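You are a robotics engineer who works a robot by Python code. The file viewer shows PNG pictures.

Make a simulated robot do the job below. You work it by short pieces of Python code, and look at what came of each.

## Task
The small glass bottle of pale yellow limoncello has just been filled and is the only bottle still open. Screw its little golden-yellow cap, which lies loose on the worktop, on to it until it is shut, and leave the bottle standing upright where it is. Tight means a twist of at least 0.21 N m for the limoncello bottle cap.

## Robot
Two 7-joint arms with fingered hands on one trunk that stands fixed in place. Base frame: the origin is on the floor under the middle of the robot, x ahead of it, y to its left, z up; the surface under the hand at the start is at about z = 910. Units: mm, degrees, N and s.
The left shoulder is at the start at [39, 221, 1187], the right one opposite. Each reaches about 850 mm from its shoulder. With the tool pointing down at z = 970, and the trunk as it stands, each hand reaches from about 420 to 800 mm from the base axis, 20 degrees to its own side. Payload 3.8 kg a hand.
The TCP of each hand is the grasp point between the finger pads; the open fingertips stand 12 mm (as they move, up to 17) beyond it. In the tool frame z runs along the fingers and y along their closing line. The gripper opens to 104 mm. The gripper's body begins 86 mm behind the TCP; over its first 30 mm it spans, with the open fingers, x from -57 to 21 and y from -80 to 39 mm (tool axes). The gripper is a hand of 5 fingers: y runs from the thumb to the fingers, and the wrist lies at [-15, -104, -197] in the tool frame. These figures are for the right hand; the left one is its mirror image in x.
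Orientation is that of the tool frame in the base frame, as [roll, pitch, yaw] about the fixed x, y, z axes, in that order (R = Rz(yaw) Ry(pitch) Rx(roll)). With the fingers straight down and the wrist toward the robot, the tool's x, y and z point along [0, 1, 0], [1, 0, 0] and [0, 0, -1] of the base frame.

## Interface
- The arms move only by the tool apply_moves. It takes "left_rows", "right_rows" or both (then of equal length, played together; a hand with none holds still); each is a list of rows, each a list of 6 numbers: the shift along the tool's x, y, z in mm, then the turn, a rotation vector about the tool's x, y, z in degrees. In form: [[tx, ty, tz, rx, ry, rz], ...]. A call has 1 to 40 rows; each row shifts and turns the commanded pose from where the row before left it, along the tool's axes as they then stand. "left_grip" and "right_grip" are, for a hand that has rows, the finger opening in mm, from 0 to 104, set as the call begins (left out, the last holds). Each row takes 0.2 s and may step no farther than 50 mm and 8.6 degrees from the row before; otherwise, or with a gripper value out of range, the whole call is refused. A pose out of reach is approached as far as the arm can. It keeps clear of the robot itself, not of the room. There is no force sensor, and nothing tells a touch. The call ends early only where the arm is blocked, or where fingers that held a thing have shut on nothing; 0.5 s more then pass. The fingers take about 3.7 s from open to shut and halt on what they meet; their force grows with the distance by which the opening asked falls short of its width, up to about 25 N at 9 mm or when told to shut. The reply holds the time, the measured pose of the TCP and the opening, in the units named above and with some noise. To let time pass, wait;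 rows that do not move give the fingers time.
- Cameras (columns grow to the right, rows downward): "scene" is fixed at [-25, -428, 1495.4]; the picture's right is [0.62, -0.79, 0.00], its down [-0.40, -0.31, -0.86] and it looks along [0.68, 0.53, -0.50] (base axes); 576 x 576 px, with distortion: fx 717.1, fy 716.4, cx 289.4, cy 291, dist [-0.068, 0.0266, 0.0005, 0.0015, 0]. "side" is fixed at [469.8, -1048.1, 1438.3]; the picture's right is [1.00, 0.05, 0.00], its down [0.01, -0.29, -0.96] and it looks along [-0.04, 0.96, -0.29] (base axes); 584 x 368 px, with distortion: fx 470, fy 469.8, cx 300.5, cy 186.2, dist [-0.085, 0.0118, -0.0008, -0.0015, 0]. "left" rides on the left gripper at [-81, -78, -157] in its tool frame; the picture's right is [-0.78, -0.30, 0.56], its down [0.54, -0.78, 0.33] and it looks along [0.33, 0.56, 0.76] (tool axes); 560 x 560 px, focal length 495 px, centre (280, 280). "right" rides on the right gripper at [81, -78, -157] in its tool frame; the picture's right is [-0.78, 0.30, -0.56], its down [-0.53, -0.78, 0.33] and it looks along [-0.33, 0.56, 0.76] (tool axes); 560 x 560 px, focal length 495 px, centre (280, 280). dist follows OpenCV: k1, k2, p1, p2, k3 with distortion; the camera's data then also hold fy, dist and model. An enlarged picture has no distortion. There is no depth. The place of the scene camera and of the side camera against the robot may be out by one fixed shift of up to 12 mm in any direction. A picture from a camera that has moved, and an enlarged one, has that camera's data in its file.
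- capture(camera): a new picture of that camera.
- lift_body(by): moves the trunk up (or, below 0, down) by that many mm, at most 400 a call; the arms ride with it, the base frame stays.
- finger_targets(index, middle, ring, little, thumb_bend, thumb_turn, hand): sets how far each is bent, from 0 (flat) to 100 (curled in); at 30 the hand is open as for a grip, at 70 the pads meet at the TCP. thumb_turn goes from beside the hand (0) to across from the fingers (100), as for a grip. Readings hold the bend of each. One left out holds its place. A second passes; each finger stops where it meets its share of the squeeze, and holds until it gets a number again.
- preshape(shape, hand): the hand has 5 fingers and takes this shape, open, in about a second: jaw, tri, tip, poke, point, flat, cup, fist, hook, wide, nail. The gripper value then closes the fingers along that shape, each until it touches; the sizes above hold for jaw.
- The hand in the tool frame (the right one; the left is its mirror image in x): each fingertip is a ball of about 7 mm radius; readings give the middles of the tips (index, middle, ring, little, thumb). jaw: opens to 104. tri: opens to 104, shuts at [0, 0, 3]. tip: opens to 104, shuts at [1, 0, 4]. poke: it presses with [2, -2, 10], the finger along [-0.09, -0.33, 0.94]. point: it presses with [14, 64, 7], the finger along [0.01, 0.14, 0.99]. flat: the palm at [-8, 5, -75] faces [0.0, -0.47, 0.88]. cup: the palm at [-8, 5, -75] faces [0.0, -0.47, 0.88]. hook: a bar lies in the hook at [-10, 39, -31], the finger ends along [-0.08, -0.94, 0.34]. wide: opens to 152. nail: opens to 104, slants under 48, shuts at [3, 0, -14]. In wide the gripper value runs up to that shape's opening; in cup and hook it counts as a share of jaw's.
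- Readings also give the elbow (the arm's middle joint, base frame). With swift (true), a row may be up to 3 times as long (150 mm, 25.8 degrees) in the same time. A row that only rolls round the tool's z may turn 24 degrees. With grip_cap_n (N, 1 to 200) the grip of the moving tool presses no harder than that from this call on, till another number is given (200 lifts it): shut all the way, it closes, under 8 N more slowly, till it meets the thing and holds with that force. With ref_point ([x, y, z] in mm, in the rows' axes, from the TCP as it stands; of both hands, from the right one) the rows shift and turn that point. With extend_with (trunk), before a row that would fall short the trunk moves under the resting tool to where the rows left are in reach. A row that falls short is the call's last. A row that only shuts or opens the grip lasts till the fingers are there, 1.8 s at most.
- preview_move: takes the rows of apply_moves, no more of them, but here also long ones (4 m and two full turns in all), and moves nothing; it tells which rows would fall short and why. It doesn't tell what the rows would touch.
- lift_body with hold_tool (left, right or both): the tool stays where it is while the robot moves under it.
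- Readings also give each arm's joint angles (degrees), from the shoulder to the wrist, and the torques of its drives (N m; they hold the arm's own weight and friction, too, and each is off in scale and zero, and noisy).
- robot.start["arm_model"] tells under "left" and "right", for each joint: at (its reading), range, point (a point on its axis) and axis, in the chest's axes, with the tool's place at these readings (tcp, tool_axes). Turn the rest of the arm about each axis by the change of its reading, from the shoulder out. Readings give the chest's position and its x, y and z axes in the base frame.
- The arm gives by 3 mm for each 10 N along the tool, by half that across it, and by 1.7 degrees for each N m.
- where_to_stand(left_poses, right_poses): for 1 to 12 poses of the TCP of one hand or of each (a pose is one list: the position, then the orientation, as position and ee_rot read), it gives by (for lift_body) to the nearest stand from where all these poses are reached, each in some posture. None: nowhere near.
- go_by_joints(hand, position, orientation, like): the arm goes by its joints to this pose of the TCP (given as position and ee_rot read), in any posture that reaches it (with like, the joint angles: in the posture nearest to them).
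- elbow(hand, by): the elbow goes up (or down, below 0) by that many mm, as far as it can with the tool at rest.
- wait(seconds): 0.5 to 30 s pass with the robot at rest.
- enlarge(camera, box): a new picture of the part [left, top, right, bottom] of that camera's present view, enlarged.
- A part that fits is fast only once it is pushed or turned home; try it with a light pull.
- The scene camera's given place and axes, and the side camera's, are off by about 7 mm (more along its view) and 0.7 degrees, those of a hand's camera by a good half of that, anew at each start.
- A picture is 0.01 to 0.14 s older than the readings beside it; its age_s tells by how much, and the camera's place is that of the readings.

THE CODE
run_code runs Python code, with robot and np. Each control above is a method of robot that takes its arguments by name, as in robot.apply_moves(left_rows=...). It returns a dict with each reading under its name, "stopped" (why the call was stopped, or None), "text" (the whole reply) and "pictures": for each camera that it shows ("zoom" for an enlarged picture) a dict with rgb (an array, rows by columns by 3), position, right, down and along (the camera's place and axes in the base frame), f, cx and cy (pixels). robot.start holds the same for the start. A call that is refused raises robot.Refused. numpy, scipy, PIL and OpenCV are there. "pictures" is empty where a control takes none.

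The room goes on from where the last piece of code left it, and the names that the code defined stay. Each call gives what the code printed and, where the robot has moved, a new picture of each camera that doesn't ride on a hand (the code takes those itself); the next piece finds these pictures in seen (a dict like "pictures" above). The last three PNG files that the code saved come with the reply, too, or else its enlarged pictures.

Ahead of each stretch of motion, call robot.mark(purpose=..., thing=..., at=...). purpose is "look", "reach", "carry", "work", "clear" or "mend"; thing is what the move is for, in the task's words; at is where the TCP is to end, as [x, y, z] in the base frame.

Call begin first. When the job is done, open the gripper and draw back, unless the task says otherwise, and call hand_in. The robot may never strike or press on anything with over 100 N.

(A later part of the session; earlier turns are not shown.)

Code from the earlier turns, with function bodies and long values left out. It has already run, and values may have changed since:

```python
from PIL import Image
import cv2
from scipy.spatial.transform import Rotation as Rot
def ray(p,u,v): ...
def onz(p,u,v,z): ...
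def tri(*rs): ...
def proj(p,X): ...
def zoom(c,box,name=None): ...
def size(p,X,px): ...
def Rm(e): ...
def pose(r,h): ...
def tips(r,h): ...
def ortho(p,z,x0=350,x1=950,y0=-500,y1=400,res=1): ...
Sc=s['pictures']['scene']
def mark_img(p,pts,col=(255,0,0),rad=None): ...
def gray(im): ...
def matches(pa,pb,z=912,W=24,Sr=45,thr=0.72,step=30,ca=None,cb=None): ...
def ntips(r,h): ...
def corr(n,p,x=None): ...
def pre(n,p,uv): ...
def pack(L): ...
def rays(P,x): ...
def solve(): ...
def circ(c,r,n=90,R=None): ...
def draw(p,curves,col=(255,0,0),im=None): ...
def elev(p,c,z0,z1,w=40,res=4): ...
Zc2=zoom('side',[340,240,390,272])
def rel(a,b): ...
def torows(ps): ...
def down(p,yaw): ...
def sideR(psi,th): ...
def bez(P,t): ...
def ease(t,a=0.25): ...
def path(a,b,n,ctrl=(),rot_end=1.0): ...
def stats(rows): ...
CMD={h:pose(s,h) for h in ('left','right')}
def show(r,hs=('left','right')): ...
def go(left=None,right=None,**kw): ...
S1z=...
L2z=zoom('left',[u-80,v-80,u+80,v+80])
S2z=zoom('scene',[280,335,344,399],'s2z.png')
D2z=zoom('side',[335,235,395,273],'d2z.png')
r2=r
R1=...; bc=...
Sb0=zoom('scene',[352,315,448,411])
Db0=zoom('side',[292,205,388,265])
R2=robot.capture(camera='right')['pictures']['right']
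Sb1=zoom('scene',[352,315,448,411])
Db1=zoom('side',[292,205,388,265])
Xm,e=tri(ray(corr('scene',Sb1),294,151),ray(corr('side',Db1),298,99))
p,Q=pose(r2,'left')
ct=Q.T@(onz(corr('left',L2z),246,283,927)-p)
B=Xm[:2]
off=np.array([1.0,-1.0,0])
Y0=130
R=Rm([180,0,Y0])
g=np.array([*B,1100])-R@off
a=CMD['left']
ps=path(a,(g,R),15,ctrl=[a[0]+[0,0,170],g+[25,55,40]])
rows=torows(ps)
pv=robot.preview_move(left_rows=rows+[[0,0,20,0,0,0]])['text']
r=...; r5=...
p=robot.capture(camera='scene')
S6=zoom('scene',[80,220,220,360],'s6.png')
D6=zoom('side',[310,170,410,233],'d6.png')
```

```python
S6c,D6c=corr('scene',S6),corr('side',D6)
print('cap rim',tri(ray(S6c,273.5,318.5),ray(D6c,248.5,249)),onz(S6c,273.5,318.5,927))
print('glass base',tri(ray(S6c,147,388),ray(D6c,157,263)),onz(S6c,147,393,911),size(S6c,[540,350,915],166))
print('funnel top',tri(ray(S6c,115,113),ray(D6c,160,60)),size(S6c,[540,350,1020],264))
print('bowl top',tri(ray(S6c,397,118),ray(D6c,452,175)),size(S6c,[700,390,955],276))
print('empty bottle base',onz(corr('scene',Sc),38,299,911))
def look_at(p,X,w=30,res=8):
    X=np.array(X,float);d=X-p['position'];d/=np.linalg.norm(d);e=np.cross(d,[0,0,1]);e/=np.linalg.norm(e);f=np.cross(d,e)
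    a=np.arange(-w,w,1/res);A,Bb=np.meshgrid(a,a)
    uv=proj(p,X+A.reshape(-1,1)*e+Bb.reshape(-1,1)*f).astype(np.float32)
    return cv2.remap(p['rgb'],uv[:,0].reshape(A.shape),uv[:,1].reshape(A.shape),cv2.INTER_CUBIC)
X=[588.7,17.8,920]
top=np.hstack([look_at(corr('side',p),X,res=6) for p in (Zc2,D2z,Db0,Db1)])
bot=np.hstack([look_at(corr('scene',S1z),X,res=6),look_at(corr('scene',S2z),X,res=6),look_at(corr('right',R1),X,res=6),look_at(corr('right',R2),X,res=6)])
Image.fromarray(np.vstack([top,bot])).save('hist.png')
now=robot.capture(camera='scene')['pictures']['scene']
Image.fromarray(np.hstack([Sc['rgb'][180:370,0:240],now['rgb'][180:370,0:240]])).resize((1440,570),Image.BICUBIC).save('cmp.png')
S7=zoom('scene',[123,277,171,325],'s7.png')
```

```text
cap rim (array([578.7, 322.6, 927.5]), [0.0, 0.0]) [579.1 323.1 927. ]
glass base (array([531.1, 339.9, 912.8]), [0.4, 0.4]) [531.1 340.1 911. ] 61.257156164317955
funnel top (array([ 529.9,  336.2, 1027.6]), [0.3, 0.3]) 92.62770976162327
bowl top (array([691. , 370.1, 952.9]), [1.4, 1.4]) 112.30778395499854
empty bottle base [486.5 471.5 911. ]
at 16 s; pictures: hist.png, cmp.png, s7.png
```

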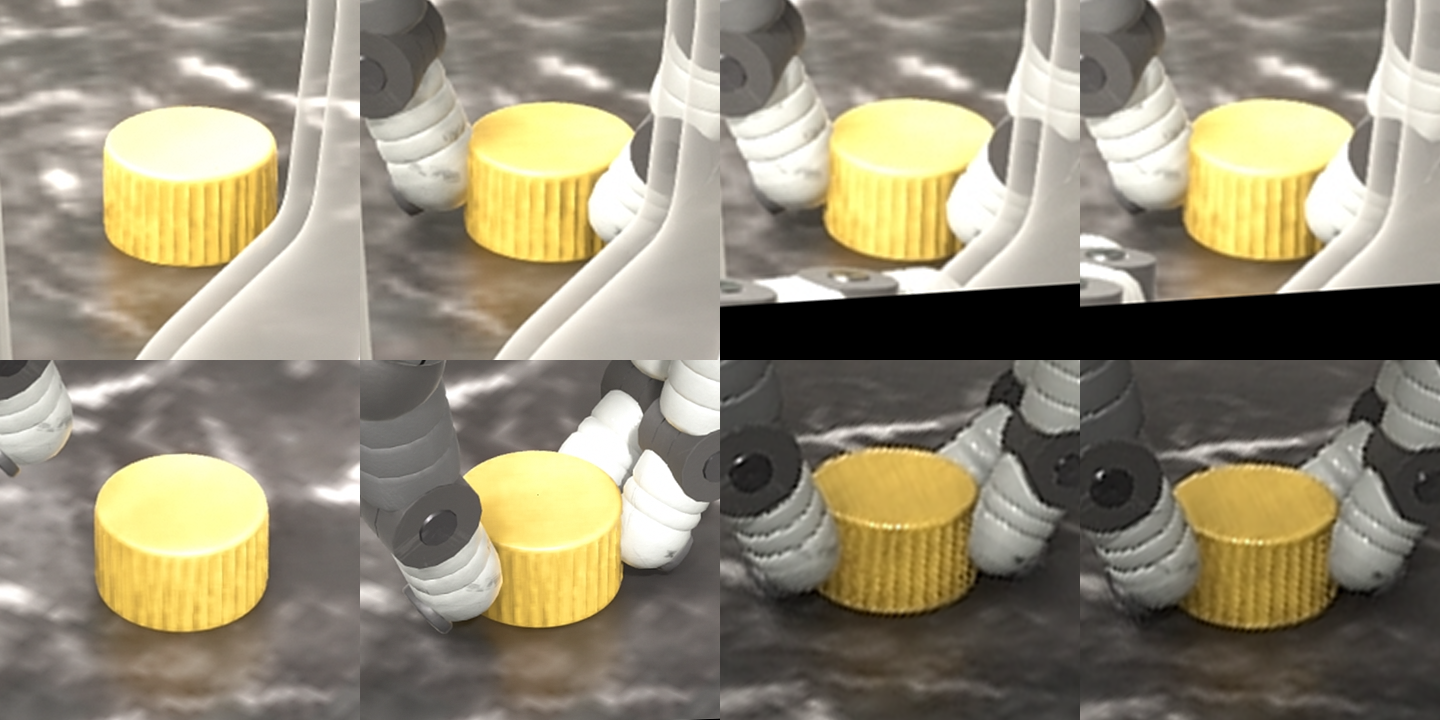

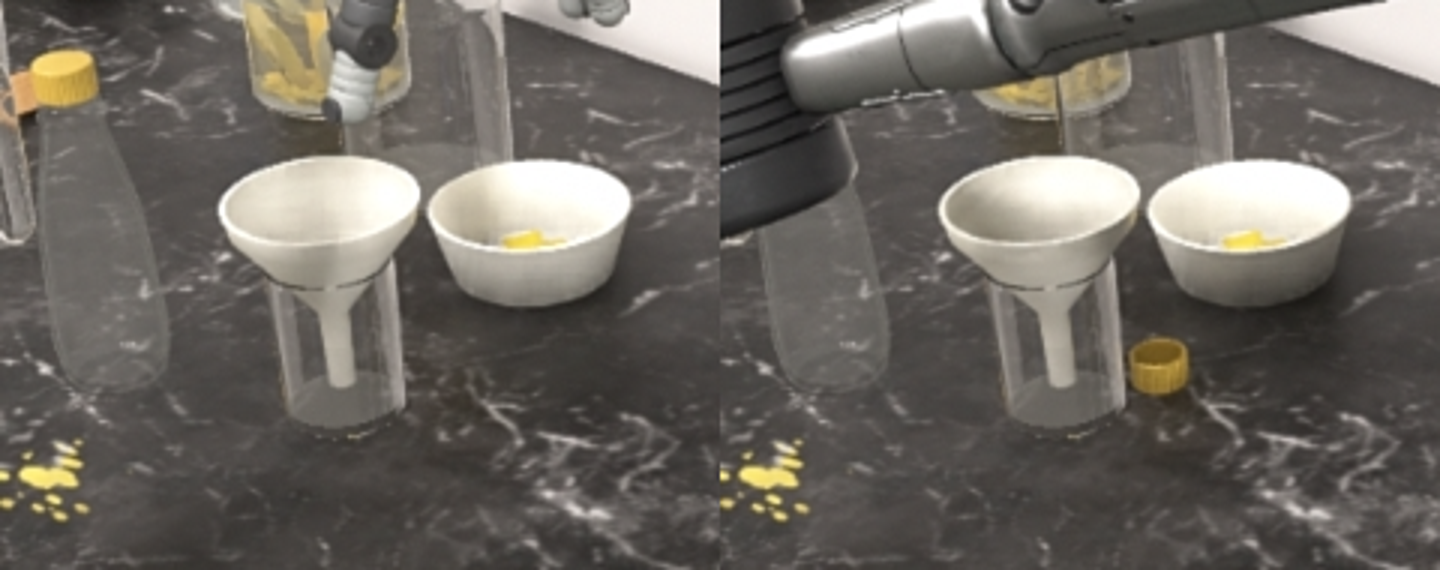

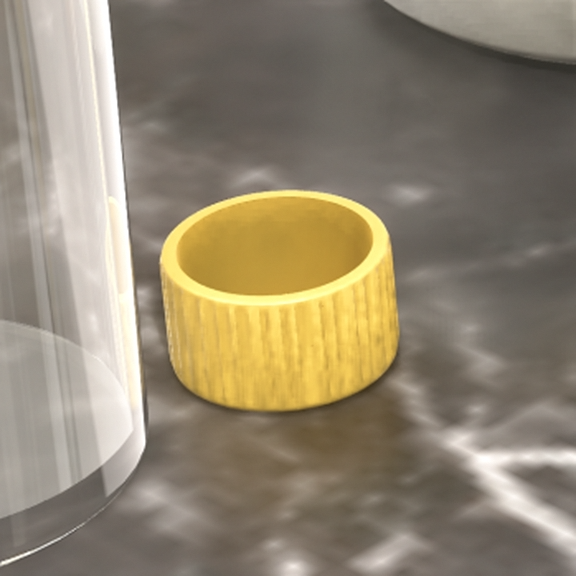

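```python
C2=np.array([579.0,323.0])
robot.mark(purpose='mend',thing='limoncello bottle cap',at=[581.,321.,923.])
r=robot.preshape(shape='tip',hand='left');show(r,['left']);r6=r
def tiltR(yaw,tau):
    # tau>0: index/camera side down, hand leans to its -x side
    return Rm([180,0,yaw])@Rot.from_rotvec([0,np.radians(tau),0]).as_matrix()
PIN=np.array([-1,0,4.])
def pinch(P,yaw,tau):
    R=tiltR(yaw,tau);return np.array(P,float)-R@PIN,R
J6=np.array([15,-137,-241.]);CAM=np.array([-81,-78,-157.])
for yaw in (130,140,150):
    g=pinch([*C2,920],yaw,50);pre=(g[0]-60*g[1][:,2],g[1])
    print(yaw,g[0]+g[1]@J6,g[0]+g[1]@CAM)
    ps=path(CMD['left'],pre,10,ctrl=[[590,230,1070]])+[g]
    print(robot.preview_move(left_rows=torows(ps))['text'])
S8=zoom('scene',[260,180,420,340],'s8.png');D8=zoom('side',[300,130,430,225],'d8.png')
R8=robot.capture(camera='right')['pictures']['right'];Image.fromarray(R8['rgb']).save('r8.png')
```

```text
clock 17.0 stopped None chest [-1.7, -0.2, 1190.1]
  left position [572.8, -21.4, 1067.8]
  left ee_rot [-179.9, 0.0, 96.6]
  left gripper_width 92.2
  left bend [32.0, 91.0, 95.0, 96.0, 34.0, 98.0]
  left fingertips [[-0.6, 56.3, 2.8], [9.7, -5.9, -43.1], [24.4, -7.2, -55.8], [36.4, -8.4, -61.7], [-0.5, -57.4, 2.2]]
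  left joint angles [89.9, 13.8, -69.8, 85.1, 46.7, -96.1, 67.9]
  left joint torques [17.31, -0.17, 8.5, 0.96, -0.78, 0.28, 0.16]
  left elbow [326.5, 262.3, 1167.1]
130 [ 588.1   99.  1089.7] [631.6 139.  962.2]
every row is in reach
left fingertips at the last pose, as now bent (base frame): [[625.0, 361.0, 923.0], [596.0, 297.0, 960.0], [593.0, 297.0, 980.0], [590.0, 299.0, 991.0], [535.0, 285.0, 923.0]]
140 [ 626.8  104.  1089.7] [662.7 150.9 962.2]
left hand would fall short: row 10 (row 10: the arm is stretched; short by 8.0 mm and 2.0 degrees; another posture of the arm reaches the last pose; with extend_with the robot looks for a place from which the rows are in reach)
left fingertips at the last pose, as now bent (base frame): [[618.0, 368.0, 923.0], [600.0, 300.0, 960.0], [597.0, 300.0, 980.0], [594.0, 301.0, 991.0], [542.0, 278.0, 923.0]]
150 [ 664.1  115.7 1089.7] [691.3 168.1 962.2]
left hand would fall short: row 8, 9, 10, 11 (row 8: the arm is stretched; short by 9.0 mm and 2.0 degrees; the last pose is in reach with the trunk moved by -150.0 mm; with extend_with the robot looks for a place from which the rows are in reach)
left fingertips at the last pose, as now bent (base frame): [[610.0, 375.0, 923.0], [604.0, 304.0, 960.0], [601.0, 303.0, 980.0], [598.0, 304.0, 991.0], [551.0, 272.0, 923.0]]
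at 17 s; pictures: scene, side, s8.png, d8.png, r8.png
```

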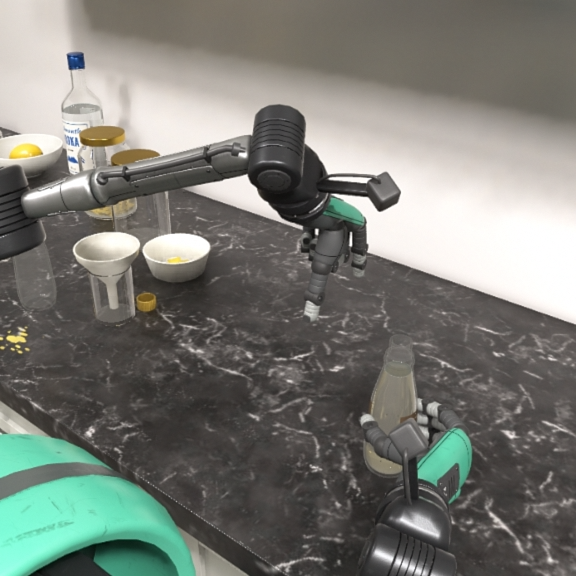

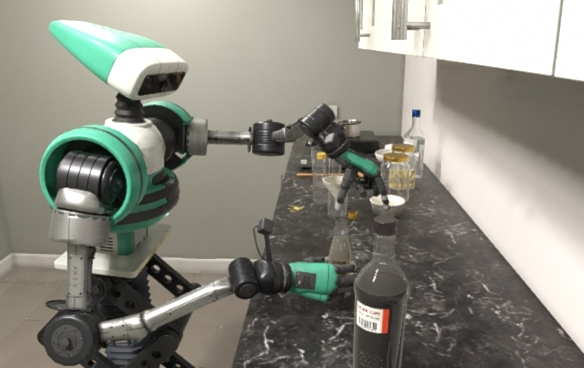

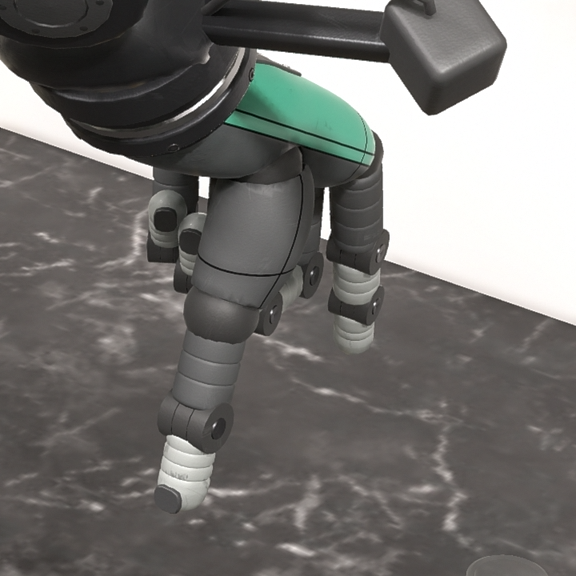

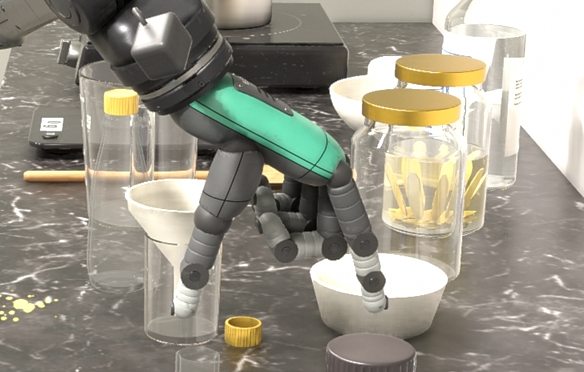

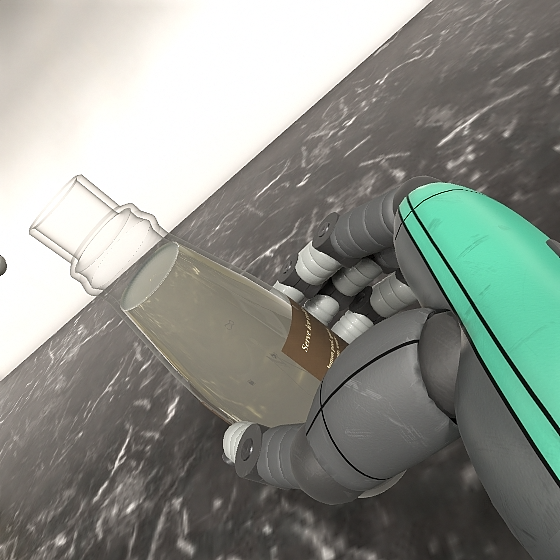

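```python
def hand_spheres(op=38):
    h=op/2+7.5
    return {'th':([0,-h,3],8.5),'thn':([0,-h-5,6],6),'thIP':([0,-h*.8-15,-17],12),'thM':([0,-h*.4-37,-55],15),'thB':([-3,-50,-85],19),
     'ix':([-1,h,4],7.5),'ixD':([-3,h+11,-8],10),'ixP':([-5,h*.5+33,-27],11),'ixM':([-12,40,-72],14),
     'mP':([10,36,-30],11),'rP':([27,33,-35],11),'lP':([42,28,-45],11),'lD':([39,5,-48],10),'lT':([36,-8,-62],8),'palm1':([44,20,-80],16),'palm2':([42,-15,-108],18),'palm3':([38,-40,-130],20),
     'w0':([15,-70,-152],42),'w':([15,-104,-197],48),'j6':([15,-137,-241],60),'cam':([-85,-85,-167],28)}
OBS={'glass':((531,340),30.6,910,995),'fun1':((530,337),38,995,1008),'fun2':((530,336),46.5,1008,1028),'bowl':((691,370),56,910,953),
     'lim':((519.8,-138.6),27,910,1020),'limn':((519.8,-138.6),17,1020,1079),'empty':((486,471),28,910,1082),'rcam':((378,-205),28,1080,1135),'rthumb':((465,-145),35,955,1010)}
def clear(ps,op=38,skip=(),n=6):
    out={}
    for i,(p,R) in enumerate(ps):
        for k,(c,rad) in hand_spheres(op).items():
            w=p+R@np.array(c,float)
            ds={o:np.hypot(max(0,np.linalg.norm(w[:2]-c2)-r2),max(0,w[2]-z1,z0-w[2]))-rad for o,(c2,r2,z0,z1) in OBS.items() if o not in skip}
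            if 'table' not in skip: ds['table']=w[2]-rad-910.6
            for o,d in ds.items():
                if d<out.get((k,o),(1e9,))[0]: out[(k,o)]=(round(float(d),1),i)
    return sorted(out.items(),key=lambda a:a[1])[:n]
PIN=np.array([-0.6,0,3.3])
Y1,T1=132,48
g=pinch([*C2,920.3],Y1,T1);pre=(g[0]-32*g[1][:,2],g[1])
psA=path(CMD['left'],pre,14,ctrl=[[590,200,1080],pre[0]-50*g[1][:,2]])
print(stats(torows(psA)),clear(psA,50));print(clear(path(pre,g,6),38))
for P2,Y2 in (((590,130),100),((570,60),60),((570,100),75),((540,190),125)):
    a=pinch([*P2,925.5],Y2,T1-90);b=pinch([*P2,925.5],Y2,50)
    psB=path(pre,a,8,ctrl=[[600,230,975],a[0]+[0,0,40]]);psC=path(a,b,6)
    e=pinch([*B,1098],110,-40)
    psD=path(b,e,8,ctrl=[b[0]+[0,0,170],e[0]+[10,50,30]])
    print(P2,Y2);print('  B',clear(psB,29,('table',),3));print('  C',clear(psC,38,(),8));print('  D',clear(psD,29,('table',),3))
    full=psA[::2]+[g]+psB+psC[1:]+psD[1:]
    print('  ',robot.preview_move(left_rows=torows(full))['text'].split('\n')[0])
```

```text
(14, np.float64(49.0), np.float64(5.6)) [(('ixP', 'bowl'), (0.6, 14)), (('ixD', 'bowl'), (5.4, 13)), (('mP', 'bowl'), (18.5, 14)), (('ix', 'bowl'), (19.9, 12)), (('ix', 'table'), (22.8, 14)), (('th', 'table'), (23.3, 14))]
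[(('ix', 'table'), (1.4, 6)), (('ixP', 'bowl'), (1.5, 3)), (('th', 'table'), (1.8, 6)), (('thn', 'table'), (2.3, 6)), (('th', 'glass'), (5.5, 6)), (('ixD', 'table'), (5.5, 6))]
(590, 130) 100
  B [(('ixP', 'bowl'), (5.3, 0)), (('ixD', 'bowl'), (15.9, 0)), (('mP', 'bowl'), (18.5, 0))]
  C [(('j6', 'limn'), (3.1, 6)), (('thn', 'table'), (5.2, 3)), (('th', 'table'), (5.7, 2)), (('ix', 'table'), (5.7, 3)), (('ixD', 'table'), (10.3, 6)), (('lP', 'table'), (11.3, 0)), (('rP', 'table'), (13.9, 0)), (('thIP', 'table'), (16.4, 6))]
  D [(('j6', 'limn'), (3.1, 0)), (('th', 'limn'), (11.0, 8)), (('ix', 'limn'), (11.9, 8))]
   every row is in reach
(570, 60) 60
  B [(('ixP', 'bowl'), (5.3, 0)), (('j6', 'fun2'), (9.4, 8)), (('ixD', 'bowl'), (15.9, 0))]
  C [(('thn', 'table'), (5.2, 3)), (('th', 'table'), (5.7, 2)), (('ix', 'table'), (5.7, 3)), (('j6', 'fun2'), (9.4, 0)), (('ixD', 'table'), (10.3, 6)), (('lP', 'table'), (11.3, 0)), (('rP', 'table'), (13.9, 0)), (('thIP', 'table'), (16.4, 6))]
  D [(('th', 'limn'), (11.0, 8)), (('ix', 'limn'), (11.9, 8)), (('thn', 'limn'), (13.4, 8))]
   every row is in reach
(570, 100) 75
  B [(('w', 'fun2'), (-3.9, 8)), (('ixP', 'bowl'), (5.3, 0)), (('j6', 'fun2'), (9.3, 8))]
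  C [(('w', 'fun2'), (-3.9, 0)), (('thn', 'table'), (5.2, 3)), (('th', 'table'), (5.7, 2)), (('ix', 'table'), (5.7, 3)), (('j6', 'fun2'), (9.3, 0)), (('ixD', 'table'), (10.3, 6)), (('lP', 'table'), (11.3, 0)), (('rP', 'table'), (13.9, 0))]
  D [(('th', 'limn'), (11.0, 8)), (('ix', 'limn'), (11.9, 8)), (('thn', 'limn'), (13.4, 8))]
   every row is in reach
(540, 190) 125
  B [(('ixP', 'bowl'), (5.3, 0)), (('palm1', 'fun2'), (8.4, 5)), (('ixD', 'bowl'), (15.9, 0))]
  C [(('thn', 'table'), (5.2, 3)), (('th', 'table'), (5.7, 2)), (('ix', 'table'), (5.7, 3)), (('ixD', 'table'), (10.3, 6)), (('lP', 'table'), (11.3, 0)), (('rP', 'table'), (13.9, 0)), (('thIP', 'table'), (16.4, 6)), (('lD', 'table'), (16.5, 0))]
  D [(('th', 'limn'), (11.0, 8)), (('ix', 'limn'), (11.9, 8)), (('thn', 'limn'), (13.4, 8))]
   every row is in reach
at 17 s; pictures: scene, side
```

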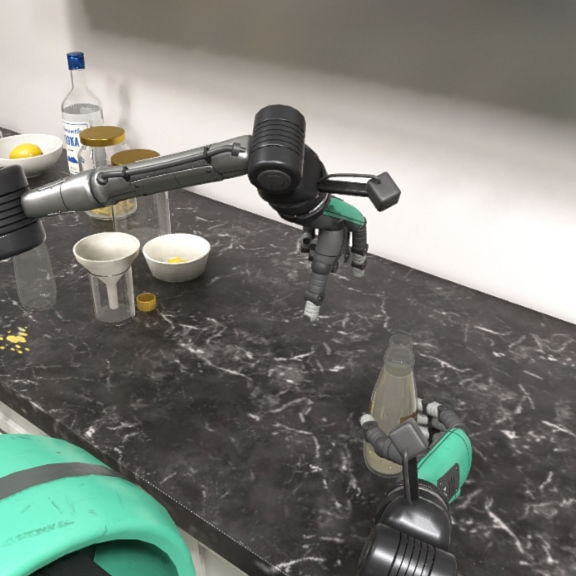

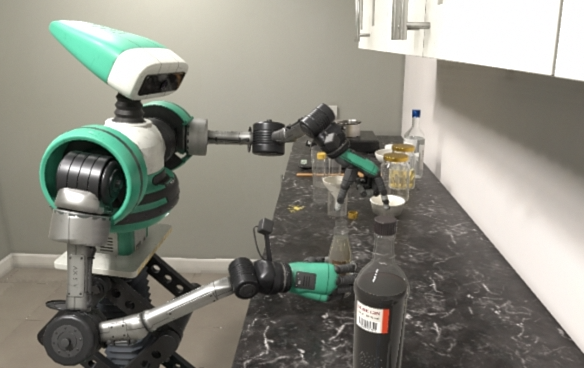

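```python
print('bowl',tri(ray(S6c,397,118),ray(corr('side',D8),378.5,275)))
def hand_spheres(op=38):
    h=op/2+7.5
    return {'th':([0,-h,3],8.3),'thn':([0,-h-5,6],6),'thIP':([0,-h*.73-11,-13],12),'thM':([0,-h*.31-26,-46],14),'thB':([-3,-30,-75],19),
     'ix':([-1,h,4],7.5),'ixD':([-3,h*.8+12,-8],10),'ixP':([-5,h*.5+24,-30],11),'ixM':([-12,38,-72],14),
     'mP':([10,34,-30],11),'rP':([27,31,-35],11),'lP':([42,28,-45],11),'lD':([39,5,-48],10),'lT':([36,-8,-62],8),'palm1':([44,20,-80],16),'palm2':([42,-15,-108],18),'palm3':([38,-40,-130],20),
     'w0':([15,-70,-152],42),'w':([15,-104,-197],48),'j6':([15,-137,-241],60),'cam':([-85,-85,-167],28)}
def brief(c): return ' '.join(f"{a[0]}/{a[1]}:{b[0]}@{b[1]}" for a,b in c)
Y1,T1=133,48
g=pinch([*C2,920.3],Y1,T1);pre=(g[0]+[6,-15,24],g[1])
psA=path(CMD['left'],pre,15,ctrl=[[585,200,1080],pre[0]+[0,-50,25]])
print(stats(torows(psA)),brief(clear(psA,40)));print(brief(clear(path(pre,g,6),38,n=9)))
for P2,Y2 in (((560,20),60),((560,0),45),((560,190),120),((550,180),125),((570,40),75),((540,170),130)):
    a=pinch([*P2,925.5],Y2,T1-90);b=pinch([*P2,925.5],Y2,50)
    psB=path(pre,a,8,ctrl=[[585,190,965],a[0]+[0,0,40]]);psC=path(a,b,6)
    e=pinch([*B,1098],100,-40)
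    psD=path(b,e,8,ctrl=[b[0]+[0,0,170],e[0]+[10,50,30]])
    print(P2,Y2);print('  B',brief(clear(psB,29,('table',),4)));print('  C',brief(clear(psC,38,('table',),4)));print('  D',brief(clear(psD,29,('table',),5)))
    full=psA[::2]+[g]+psB+psC[1:]+psD[1:]
    print('  ',robot.preview_move(left_rows=torows(full))['text'].split('\n')[0])
print(robot.preview_move(left_rows=torows(psA+path(pre,g,5)[1:]))['text'])
```

```text
bowl (array([691.2, 370.5, 951.7]), [0.5, 0.5])
(15, np.float64(43.8), np.float64(5.3)) ixP/bowl:17.0@15 lD/fun2:17.9@15 ixD/bowl:21.5@15 th/glass:22.0@15 thn/glass:23.1@15 lP/fun2:24.3@15
ix/table:1.4@6 th/table:2.0@6 thn/table:2.3@6 ixD/table:5.5@6 th/glass:6.2@6 thn/glass:6.9@6 thIP/table:9.1@6 ixM/bowl:10.7@6 ixP/bowl:11.0@6
(560, 20) 60
  B lD/fun2:17.9@0 ixP/bowl:19.6@0 th/glass:21.3@0 thn/glass:22.0@0
  C cam/rthumb:22.4@6 j6/fun2:24.5@0 w0/rthumb:35.5@6 j6/fun1:46.4@0
  D th/limn:11.2@8 ix/limn:11.9@8 thn/limn:13.4@8 cam/rthumb:19.2@1 thIP/limn:21.4@8
   every row is in reach
(560, 0) 45
  B lD/fun2:17.9@0 ixP/bowl:19.6@0 th/glass:21.3@0 thn/glass:22.0@0
  C ixM/lim:28.1@6 j6/fun2:47.0@0 w0/rthumb:48.8@6 ixM/rthumb:55.7@6
  D th/limn:11.2@8 ix/limn:11.9@8 thn/limn:13.4@8 thIP/limn:21.4@8 ixD/limn:22.0@8
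   every row is in reach
(560, 190) 120
  B palm1/fun2:9.6@6 palm2/fun2:13.8@7 palm1/fun1:15.5@6 palm1/glass:16.5@8
  C palm2/fun2:15.1@1 palm1/glass:16.5@0 palm2/fun1:19.5@0 palm1/fun2:21.1@2
  D th/limn:11.2@8 ix/limn:11.9@8 thn/limn:13.4@8 thIP/limn:21.4@8 ixD/limn:22.0@8
   every row is in reach
(550, 180) 125
  B lD/fun2:17.9@0 ixP/bowl:19.6@0 palm1/fun2:19.6@6 th/glass:21.3@0
  C j6/limn:21.4@6 palm1/glass:30.7@0 palm1/fun2:30.7@2 palm1/fun1:31.9@1
  D th/limn:11.2@8 ix/limn:11.9@8 thn/limn:13.4@8 j6/limn:21.4@0 thIP/limn:21.4@8
   every row is in reach
(570, 40) 75
  B lD/fun2:17.9@0 ixP/bowl:19.6@0 th/glass:21.3@0 thn/glass:22.0@0
  C cam/rthumb:-25.1@6 j6/rcam:22.2@6 w/rthumb:24.2@6 w0/rthumb:26.9@6
  D cam/rthumb:-25.9@1 th/limn:11.2@8 ix/limn:11.9@8 thn/limn:13.4@8 thIP/limn:21.4@8
   every row is in reach
(540, 170) 130
  B lD/fun2:17.9@0 ixP/bowl:19.6@0 th/glass:21.3@0 thn/glass:22.0@0
  C j6/limn:14.3@6 j6/lim:37.4@6 palm1/fun2:43.6@2 palm1/fun1:46.4@1
  D th/limn:11.2@8 ix/limn:11.9@8 thn/limn:13.4@8 j6/limn:14.3@0 thIP/limn:21.4@8
   every row is in reach
every row is in reach
left fingertips at the last pose, as now bent (base frame): [[623.0, 364.0, 923.0], [596.0, 299.0, 961.0], [593.0, 299.0, 980.0], [589.0, 301.0, 992.0], [537.0, 283.0, 923.0]]
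at 17 s; pictures: scene, side
```

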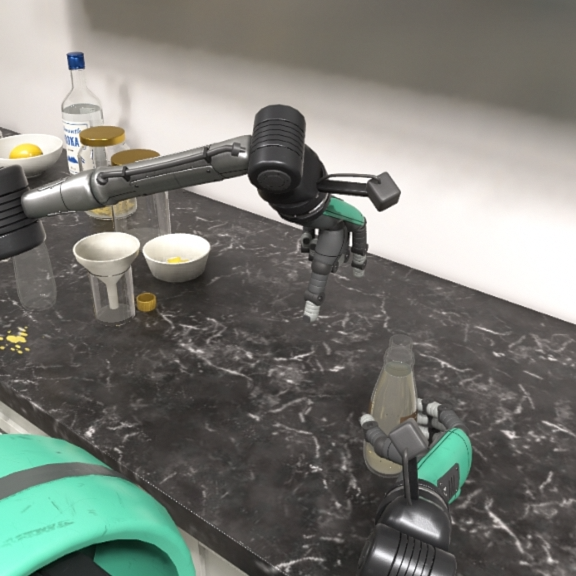

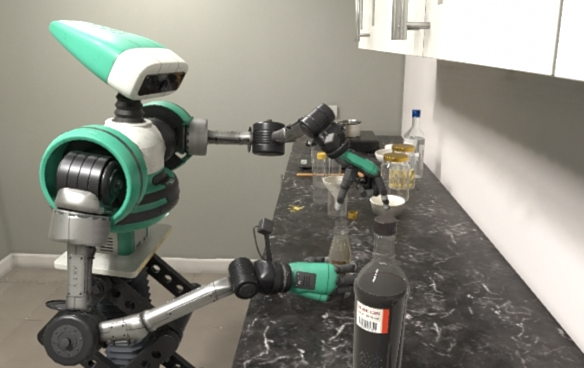

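```python
psA=path(CMD['left'],pre,16,ctrl=[[585,180,1080],pre[0]+[0,-55,20]],rot_end=0.92)
print(stats(torows(psA)),brief(clear(psA,40)),'|',brief(clear(psA[:11],92)))
pv=robot.preview_move(left_rows=torows(psA+path(pre,g,5)[1:]))['text'];print(pv)
if pv.startswith('every'):
    robot.mark(purpose='mend',thing='limoncello bottle cap',at=[float(v) for v in g[0]])
    r=go(left=psA,left_grip=39,grip_cap_n=200);show(r,['left']);r7=r;print(pre[0],rel(pre,pose(r,'left')))
    def views(tag,X,cams=('right','left','scene','side'),curves=None,pts=None,sz=1):
        V={};ims=[]
        for c in cams:
            hw,hh=dict(right=(90,90),left=(90,90),scene=(40*sz,40*sz),side=(32*sz,20*sz))[c]
            p=robot.capture(camera=c)['pictures'][c];u,v=proj(corr(c,p),X)[0];H,W=p['rgb'].shape[:2]
            u=min(max(u,hw),W-hw);v=min(max(v,hh),H-hh)
            V[c]=corr(c,zoom(c,[u-hw,v-hh,u+hw,v+hh]));V[c+'_full']=corr(c,p)
            a=V[c]['rgb'].copy()
            if pts is not None: a=mark_img(V[c],pts,(0,120,255))
            if curves is not None: a=draw(V[c],curves,im=a)
            im=np.zeros((576,584,3),np.uint8);im[:a.shape[0],:a.shape[1]]=a[:576,:584];ims.append(im)
        while len(ims)%2: ims.append(np.zeros((576,584,3),np.uint8))
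        Image.fromarray(np.vstack([np.hstack(ims[i:i+2]) for i in range(0,len(ims),2)])).save(tag+'.png');return V
    cc=[circ([*C2,927.3],14.3),circ([*C2,911],14.3)]
    V7=views('v7',[*C2,930],('left','scene','side'),cc,tips(r,'left')[[0,4]])
    Image.fromarray(V7['left_full']['rgb']).save('l7.png')
```

```text
(16, np.float64(38.9), np.float64(5.4)) ixP/bowl:17.0@16 lD/fun2:17.9@16 ixD/bowl:21.5@16 th/glass:22.0@16 thn/glass:23.1@16 lP/fun2:24.3@16 | lP/fun2:50.6@10 lD/fun2:53.4@10 rP/fun2:53.6@10 ix/bowl:59.2@10 ixD/bowl:62.8@10 mP/fun2:64.6@10
every row is in reach
left fingertips at the last pose, as now bent (base frame): [[623.0, 364.0, 923.0], [596.0, 299.0, 961.0], [593.0, 299.0, 980.0], [589.0, 301.0, 992.0], [537.0, 283.0, 923.0]]
clock 20.6 stopped None chest [-1.7, -0.2, 1190.3]
  left position [585.9, 307.3, 947.0]
  left ee_rot [-179.9, -47.8, 132.7]
  left gripper_width 38.4
  left bend [54.0, 93.0, 95.0, 96.0, 55.0, 100.0]
  left fingertips [[0.0, 25.8, 3.9], [9.2, -4.3, -46.5], [25.9, -7.3, -54.5], [36.4, -8.4, -61.7], [-0.4, -27.6, 2.8]]
  left joint angles [86.6, 20.6, -91.0, 54.8, 35.2, -111.3, 54.1]
  left joint torques [18.9, -0.1, 6.42, 0.02, -1.04, -0.47, 0.22]
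  left elbow [318.0, 296.9, 1144.8]
[586.4 306.5 947. ] [np.float64(0.6532198481260044), np.float64(0.18081947941347537), np.float64(0.6567549625266405), np.float64(-0.1225930695284127), np.float64(-0.19982386202645921), np.float64(0.20130245552430837)]
at 21 s; pictures: scene, side, v7.png, l7.png
```

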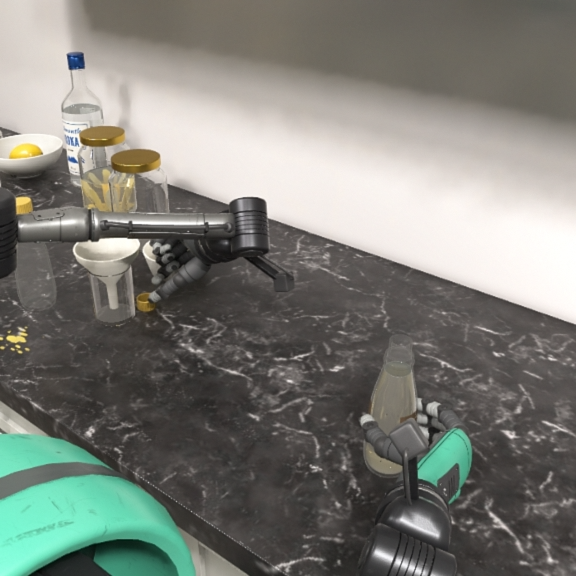

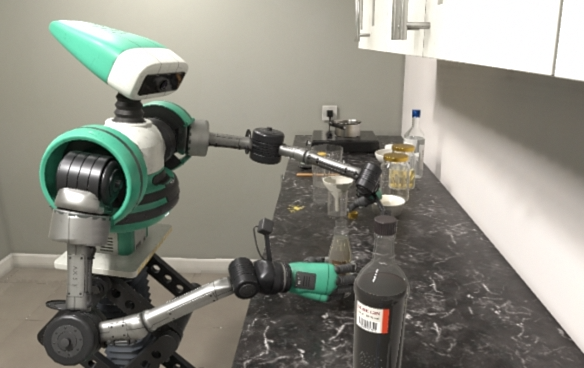

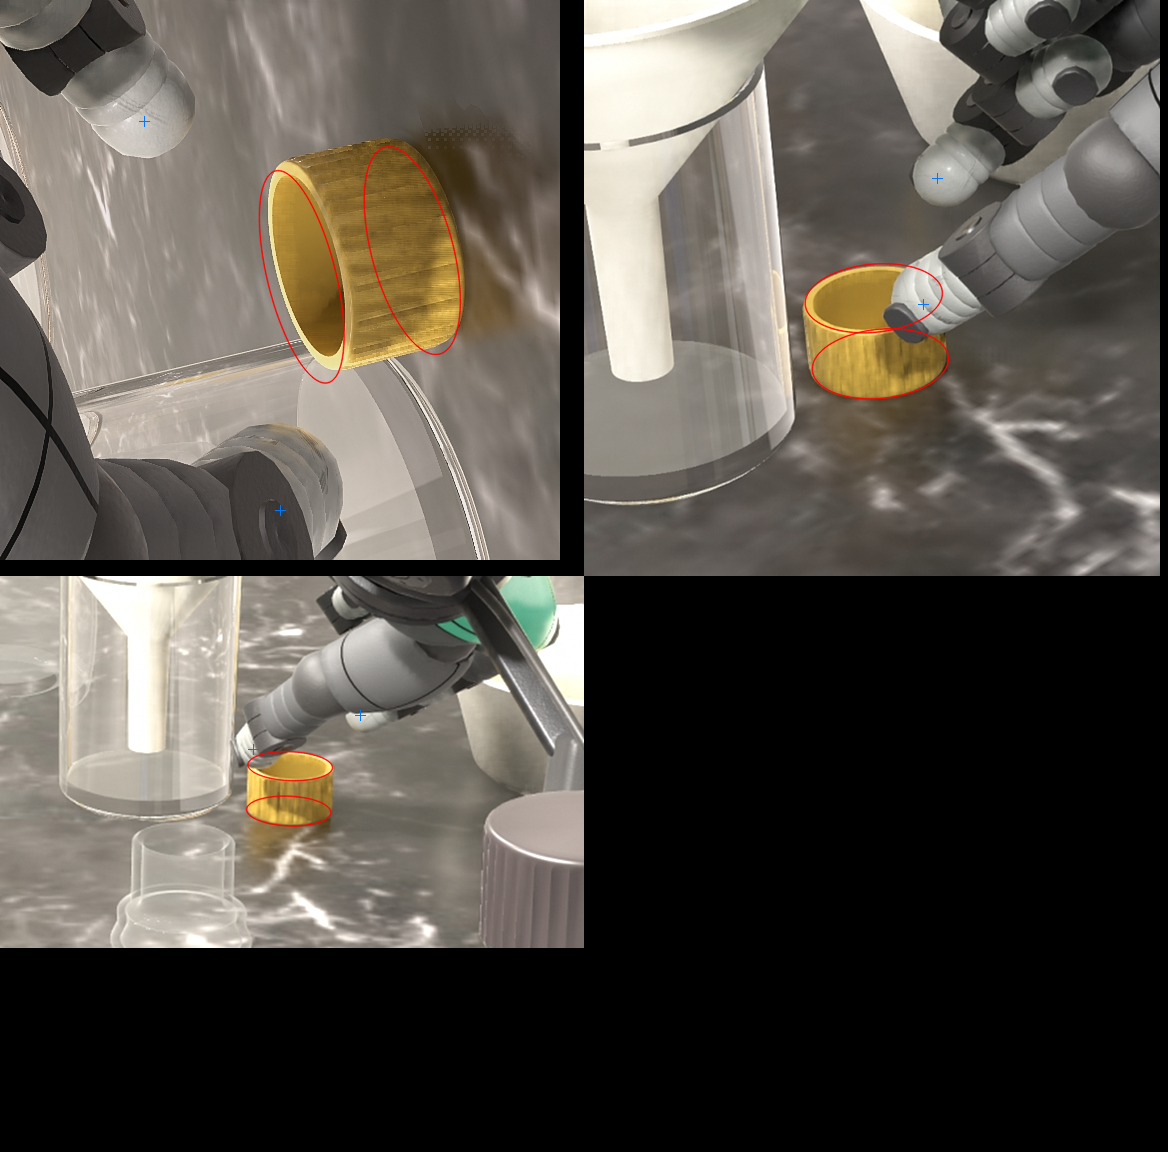

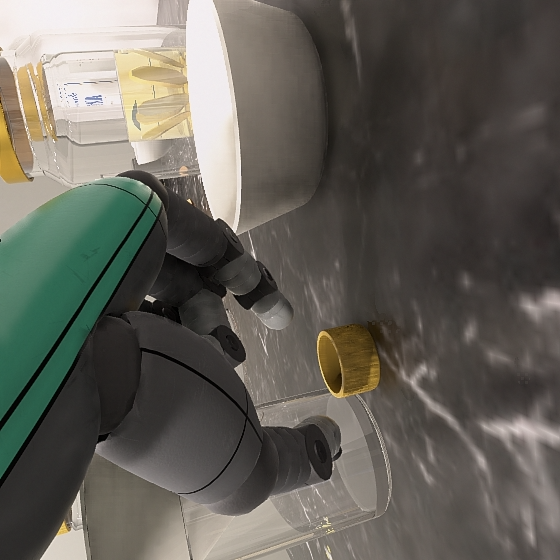

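```python
PIN=np.array([-0.3,-0.8,3.3])
g=pinch([C2[0]+0.3,C2[1]-0.3,920.4],Y1,T1)
r=go(left=path(CMD['left'],g,6));print(np.array(rel(g,pose(r,'left'))),r['left_position'],r['left_joint angles'])
V8=views('v8',[*C2,925],('left','scene'),cc,tips(r,'left')[[0,4]])
print(tips(r,'left')[[0,4]],tips(r,'left')[[0,4]].mean(0))
```

```text
[ 0.6  2.  -0.5 -0.1 -0.2  0.2] [582.9, 323.0, 923.6] [84.2, 22.5, -91.2, 55.5, 34.4, -109.2, 55.3]
[[599.9 342.6 921. ]
 [561.4 305.6 921.5]] [580.6 324.1 921.2]
at 22 s; pictures: scene, side, v8.png
```

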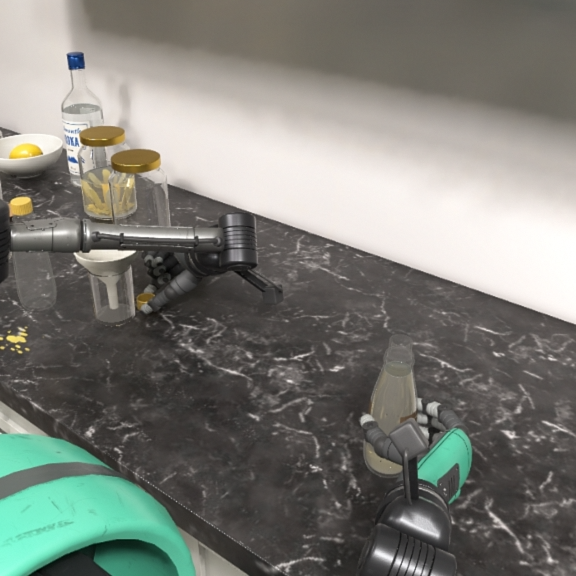

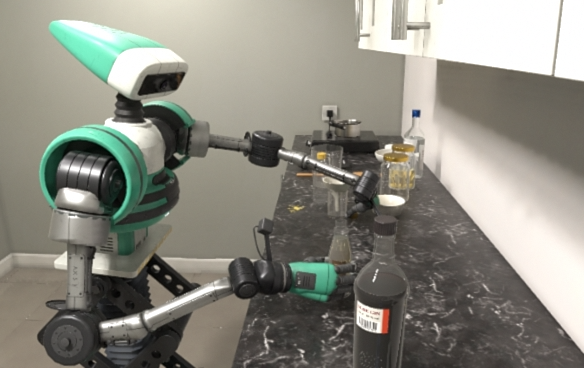

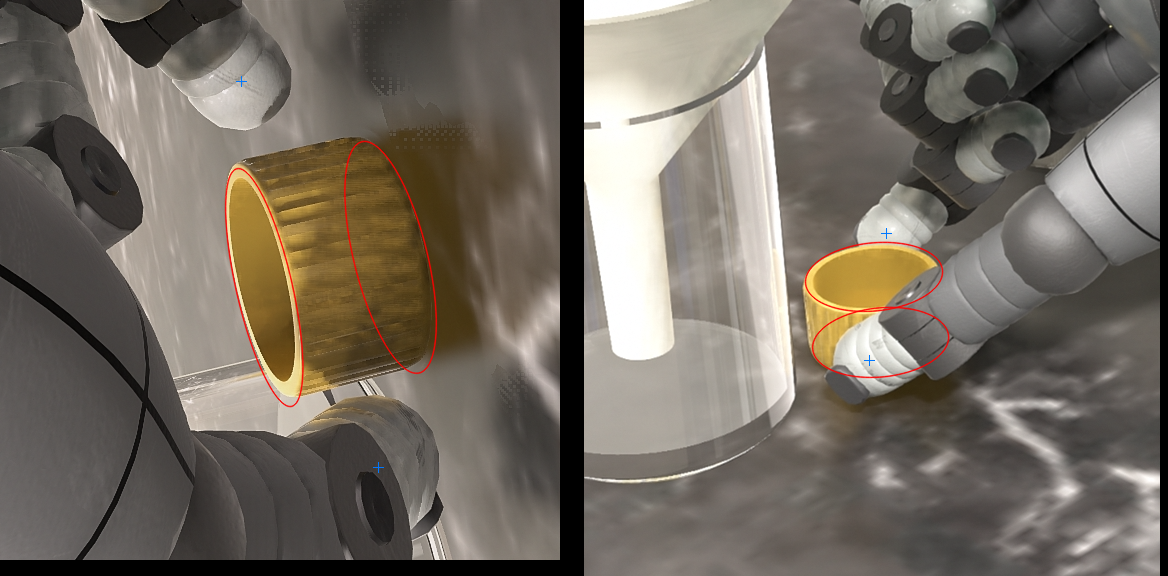

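```python
a=CMD['left'];b=(a[0]+[0,0,-1.0]+a[1]@[0,-1.0,0],a[1])
r=go(left=[a,b,b,b,b,b],left_grip=24,grip_cap_n=4);show(r,['left']);r9=r
print(tips(r,'left')[[0,4]])
V9=views('v9',[*C2,925],('left','scene'),cc,tips(r,'left')[[0,4]])
```

```text
clock 23.7 stopped None chest [-1.7, -0.2, 1190.3]
  left position [582.3, 321.1, 923.5]
  left ee_rot [-179.9, -47.8, 132.7]
  left gripper_width 25.1
  left bend [61.0, 98.0, 99.0, 100.0, 60.0, 100.0]
  left fingertips [[-0.9, 18.3, 4.0], [7.4, -3.9, -53.8], [24.4, -6.4, -61.2], [35.5, -6.8, -67.0], [-0.4, -21.2, 2.6]]
  left joint angles [84.1, 22.5, -91.1, 55.7, 34.4, -109.3, 55.4]
  left joint torques [19.14, 0.19, 6.28, -0.16, -0.98, -0.48, 0.19]
  left elbow [314.1, 306.2, 1128.2]
[[594.1 335.3 920.1]
 [565.6 307.9 921.5]]
at 24 s; pictures: scene, side, v9.png
```

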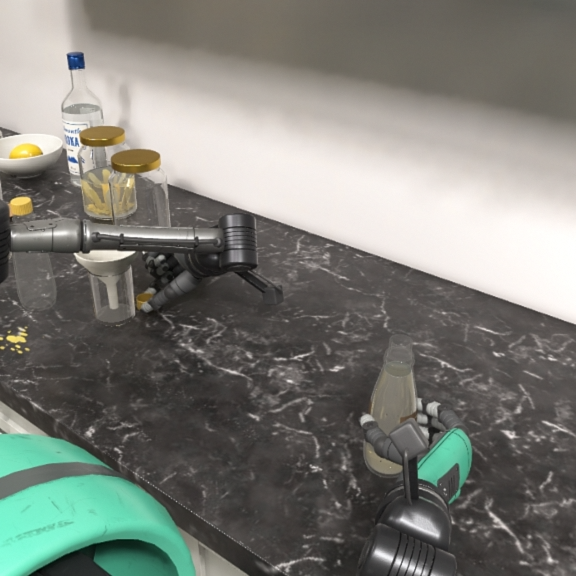

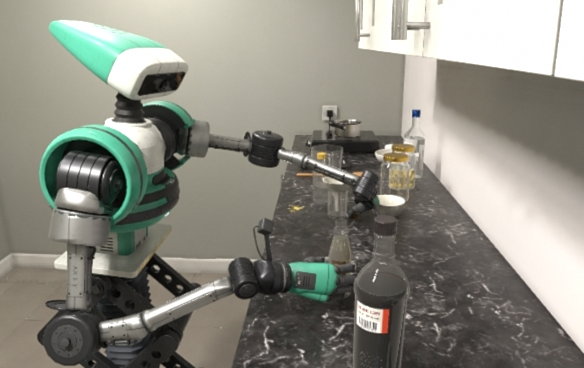

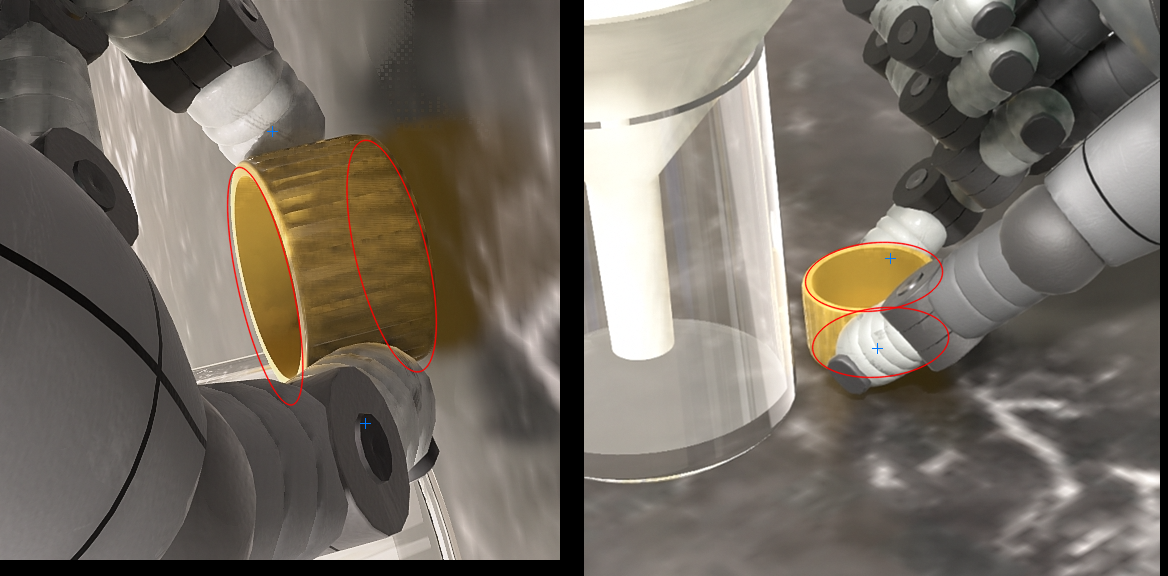

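```python
a=CMD['left'];b=(a[0]+[3,-8,10],a[1])
robot.mark(purpose='mend',thing='limoncello bottle cap',at=[560.,10.,928.])
r=go(left=path(a,b,5));show(r,['left']);r10=r
V10=views('v10',[*C2,930],('left','scene'),None,tips(r,'left')[[0,4]])
```

```text
clock 25.2 stopped None chest [-1.7, -0.3, 1190.3]
  left position [584.1, 314.6, 932.1]
  left ee_rot [-179.9, -47.8, 132.7]
  left gripper_width 25.8
  left bend [61.0, 98.0, 99.0, 100.0, 59.0, 100.0]
  left fingertips [[-1.1, 18.8, 4.3], [8.3, -2.6, -53.9], [24.9, -6.6, -61.9], [35.5, -6.8, -67.0], [-0.4, -21.2, 2.6]]
  left joint angles [84.9, 21.5, -90.7, 55.2, 34.4, -110.3, 54.8]
  left joint torques [18.98, -0.25, 6.1, -0.21, -0.96, -0.45, 0.2]
  left elbow [317.5, 301.5, 1133.5]
at 25 s; pictures: scene, side, v10.png
```

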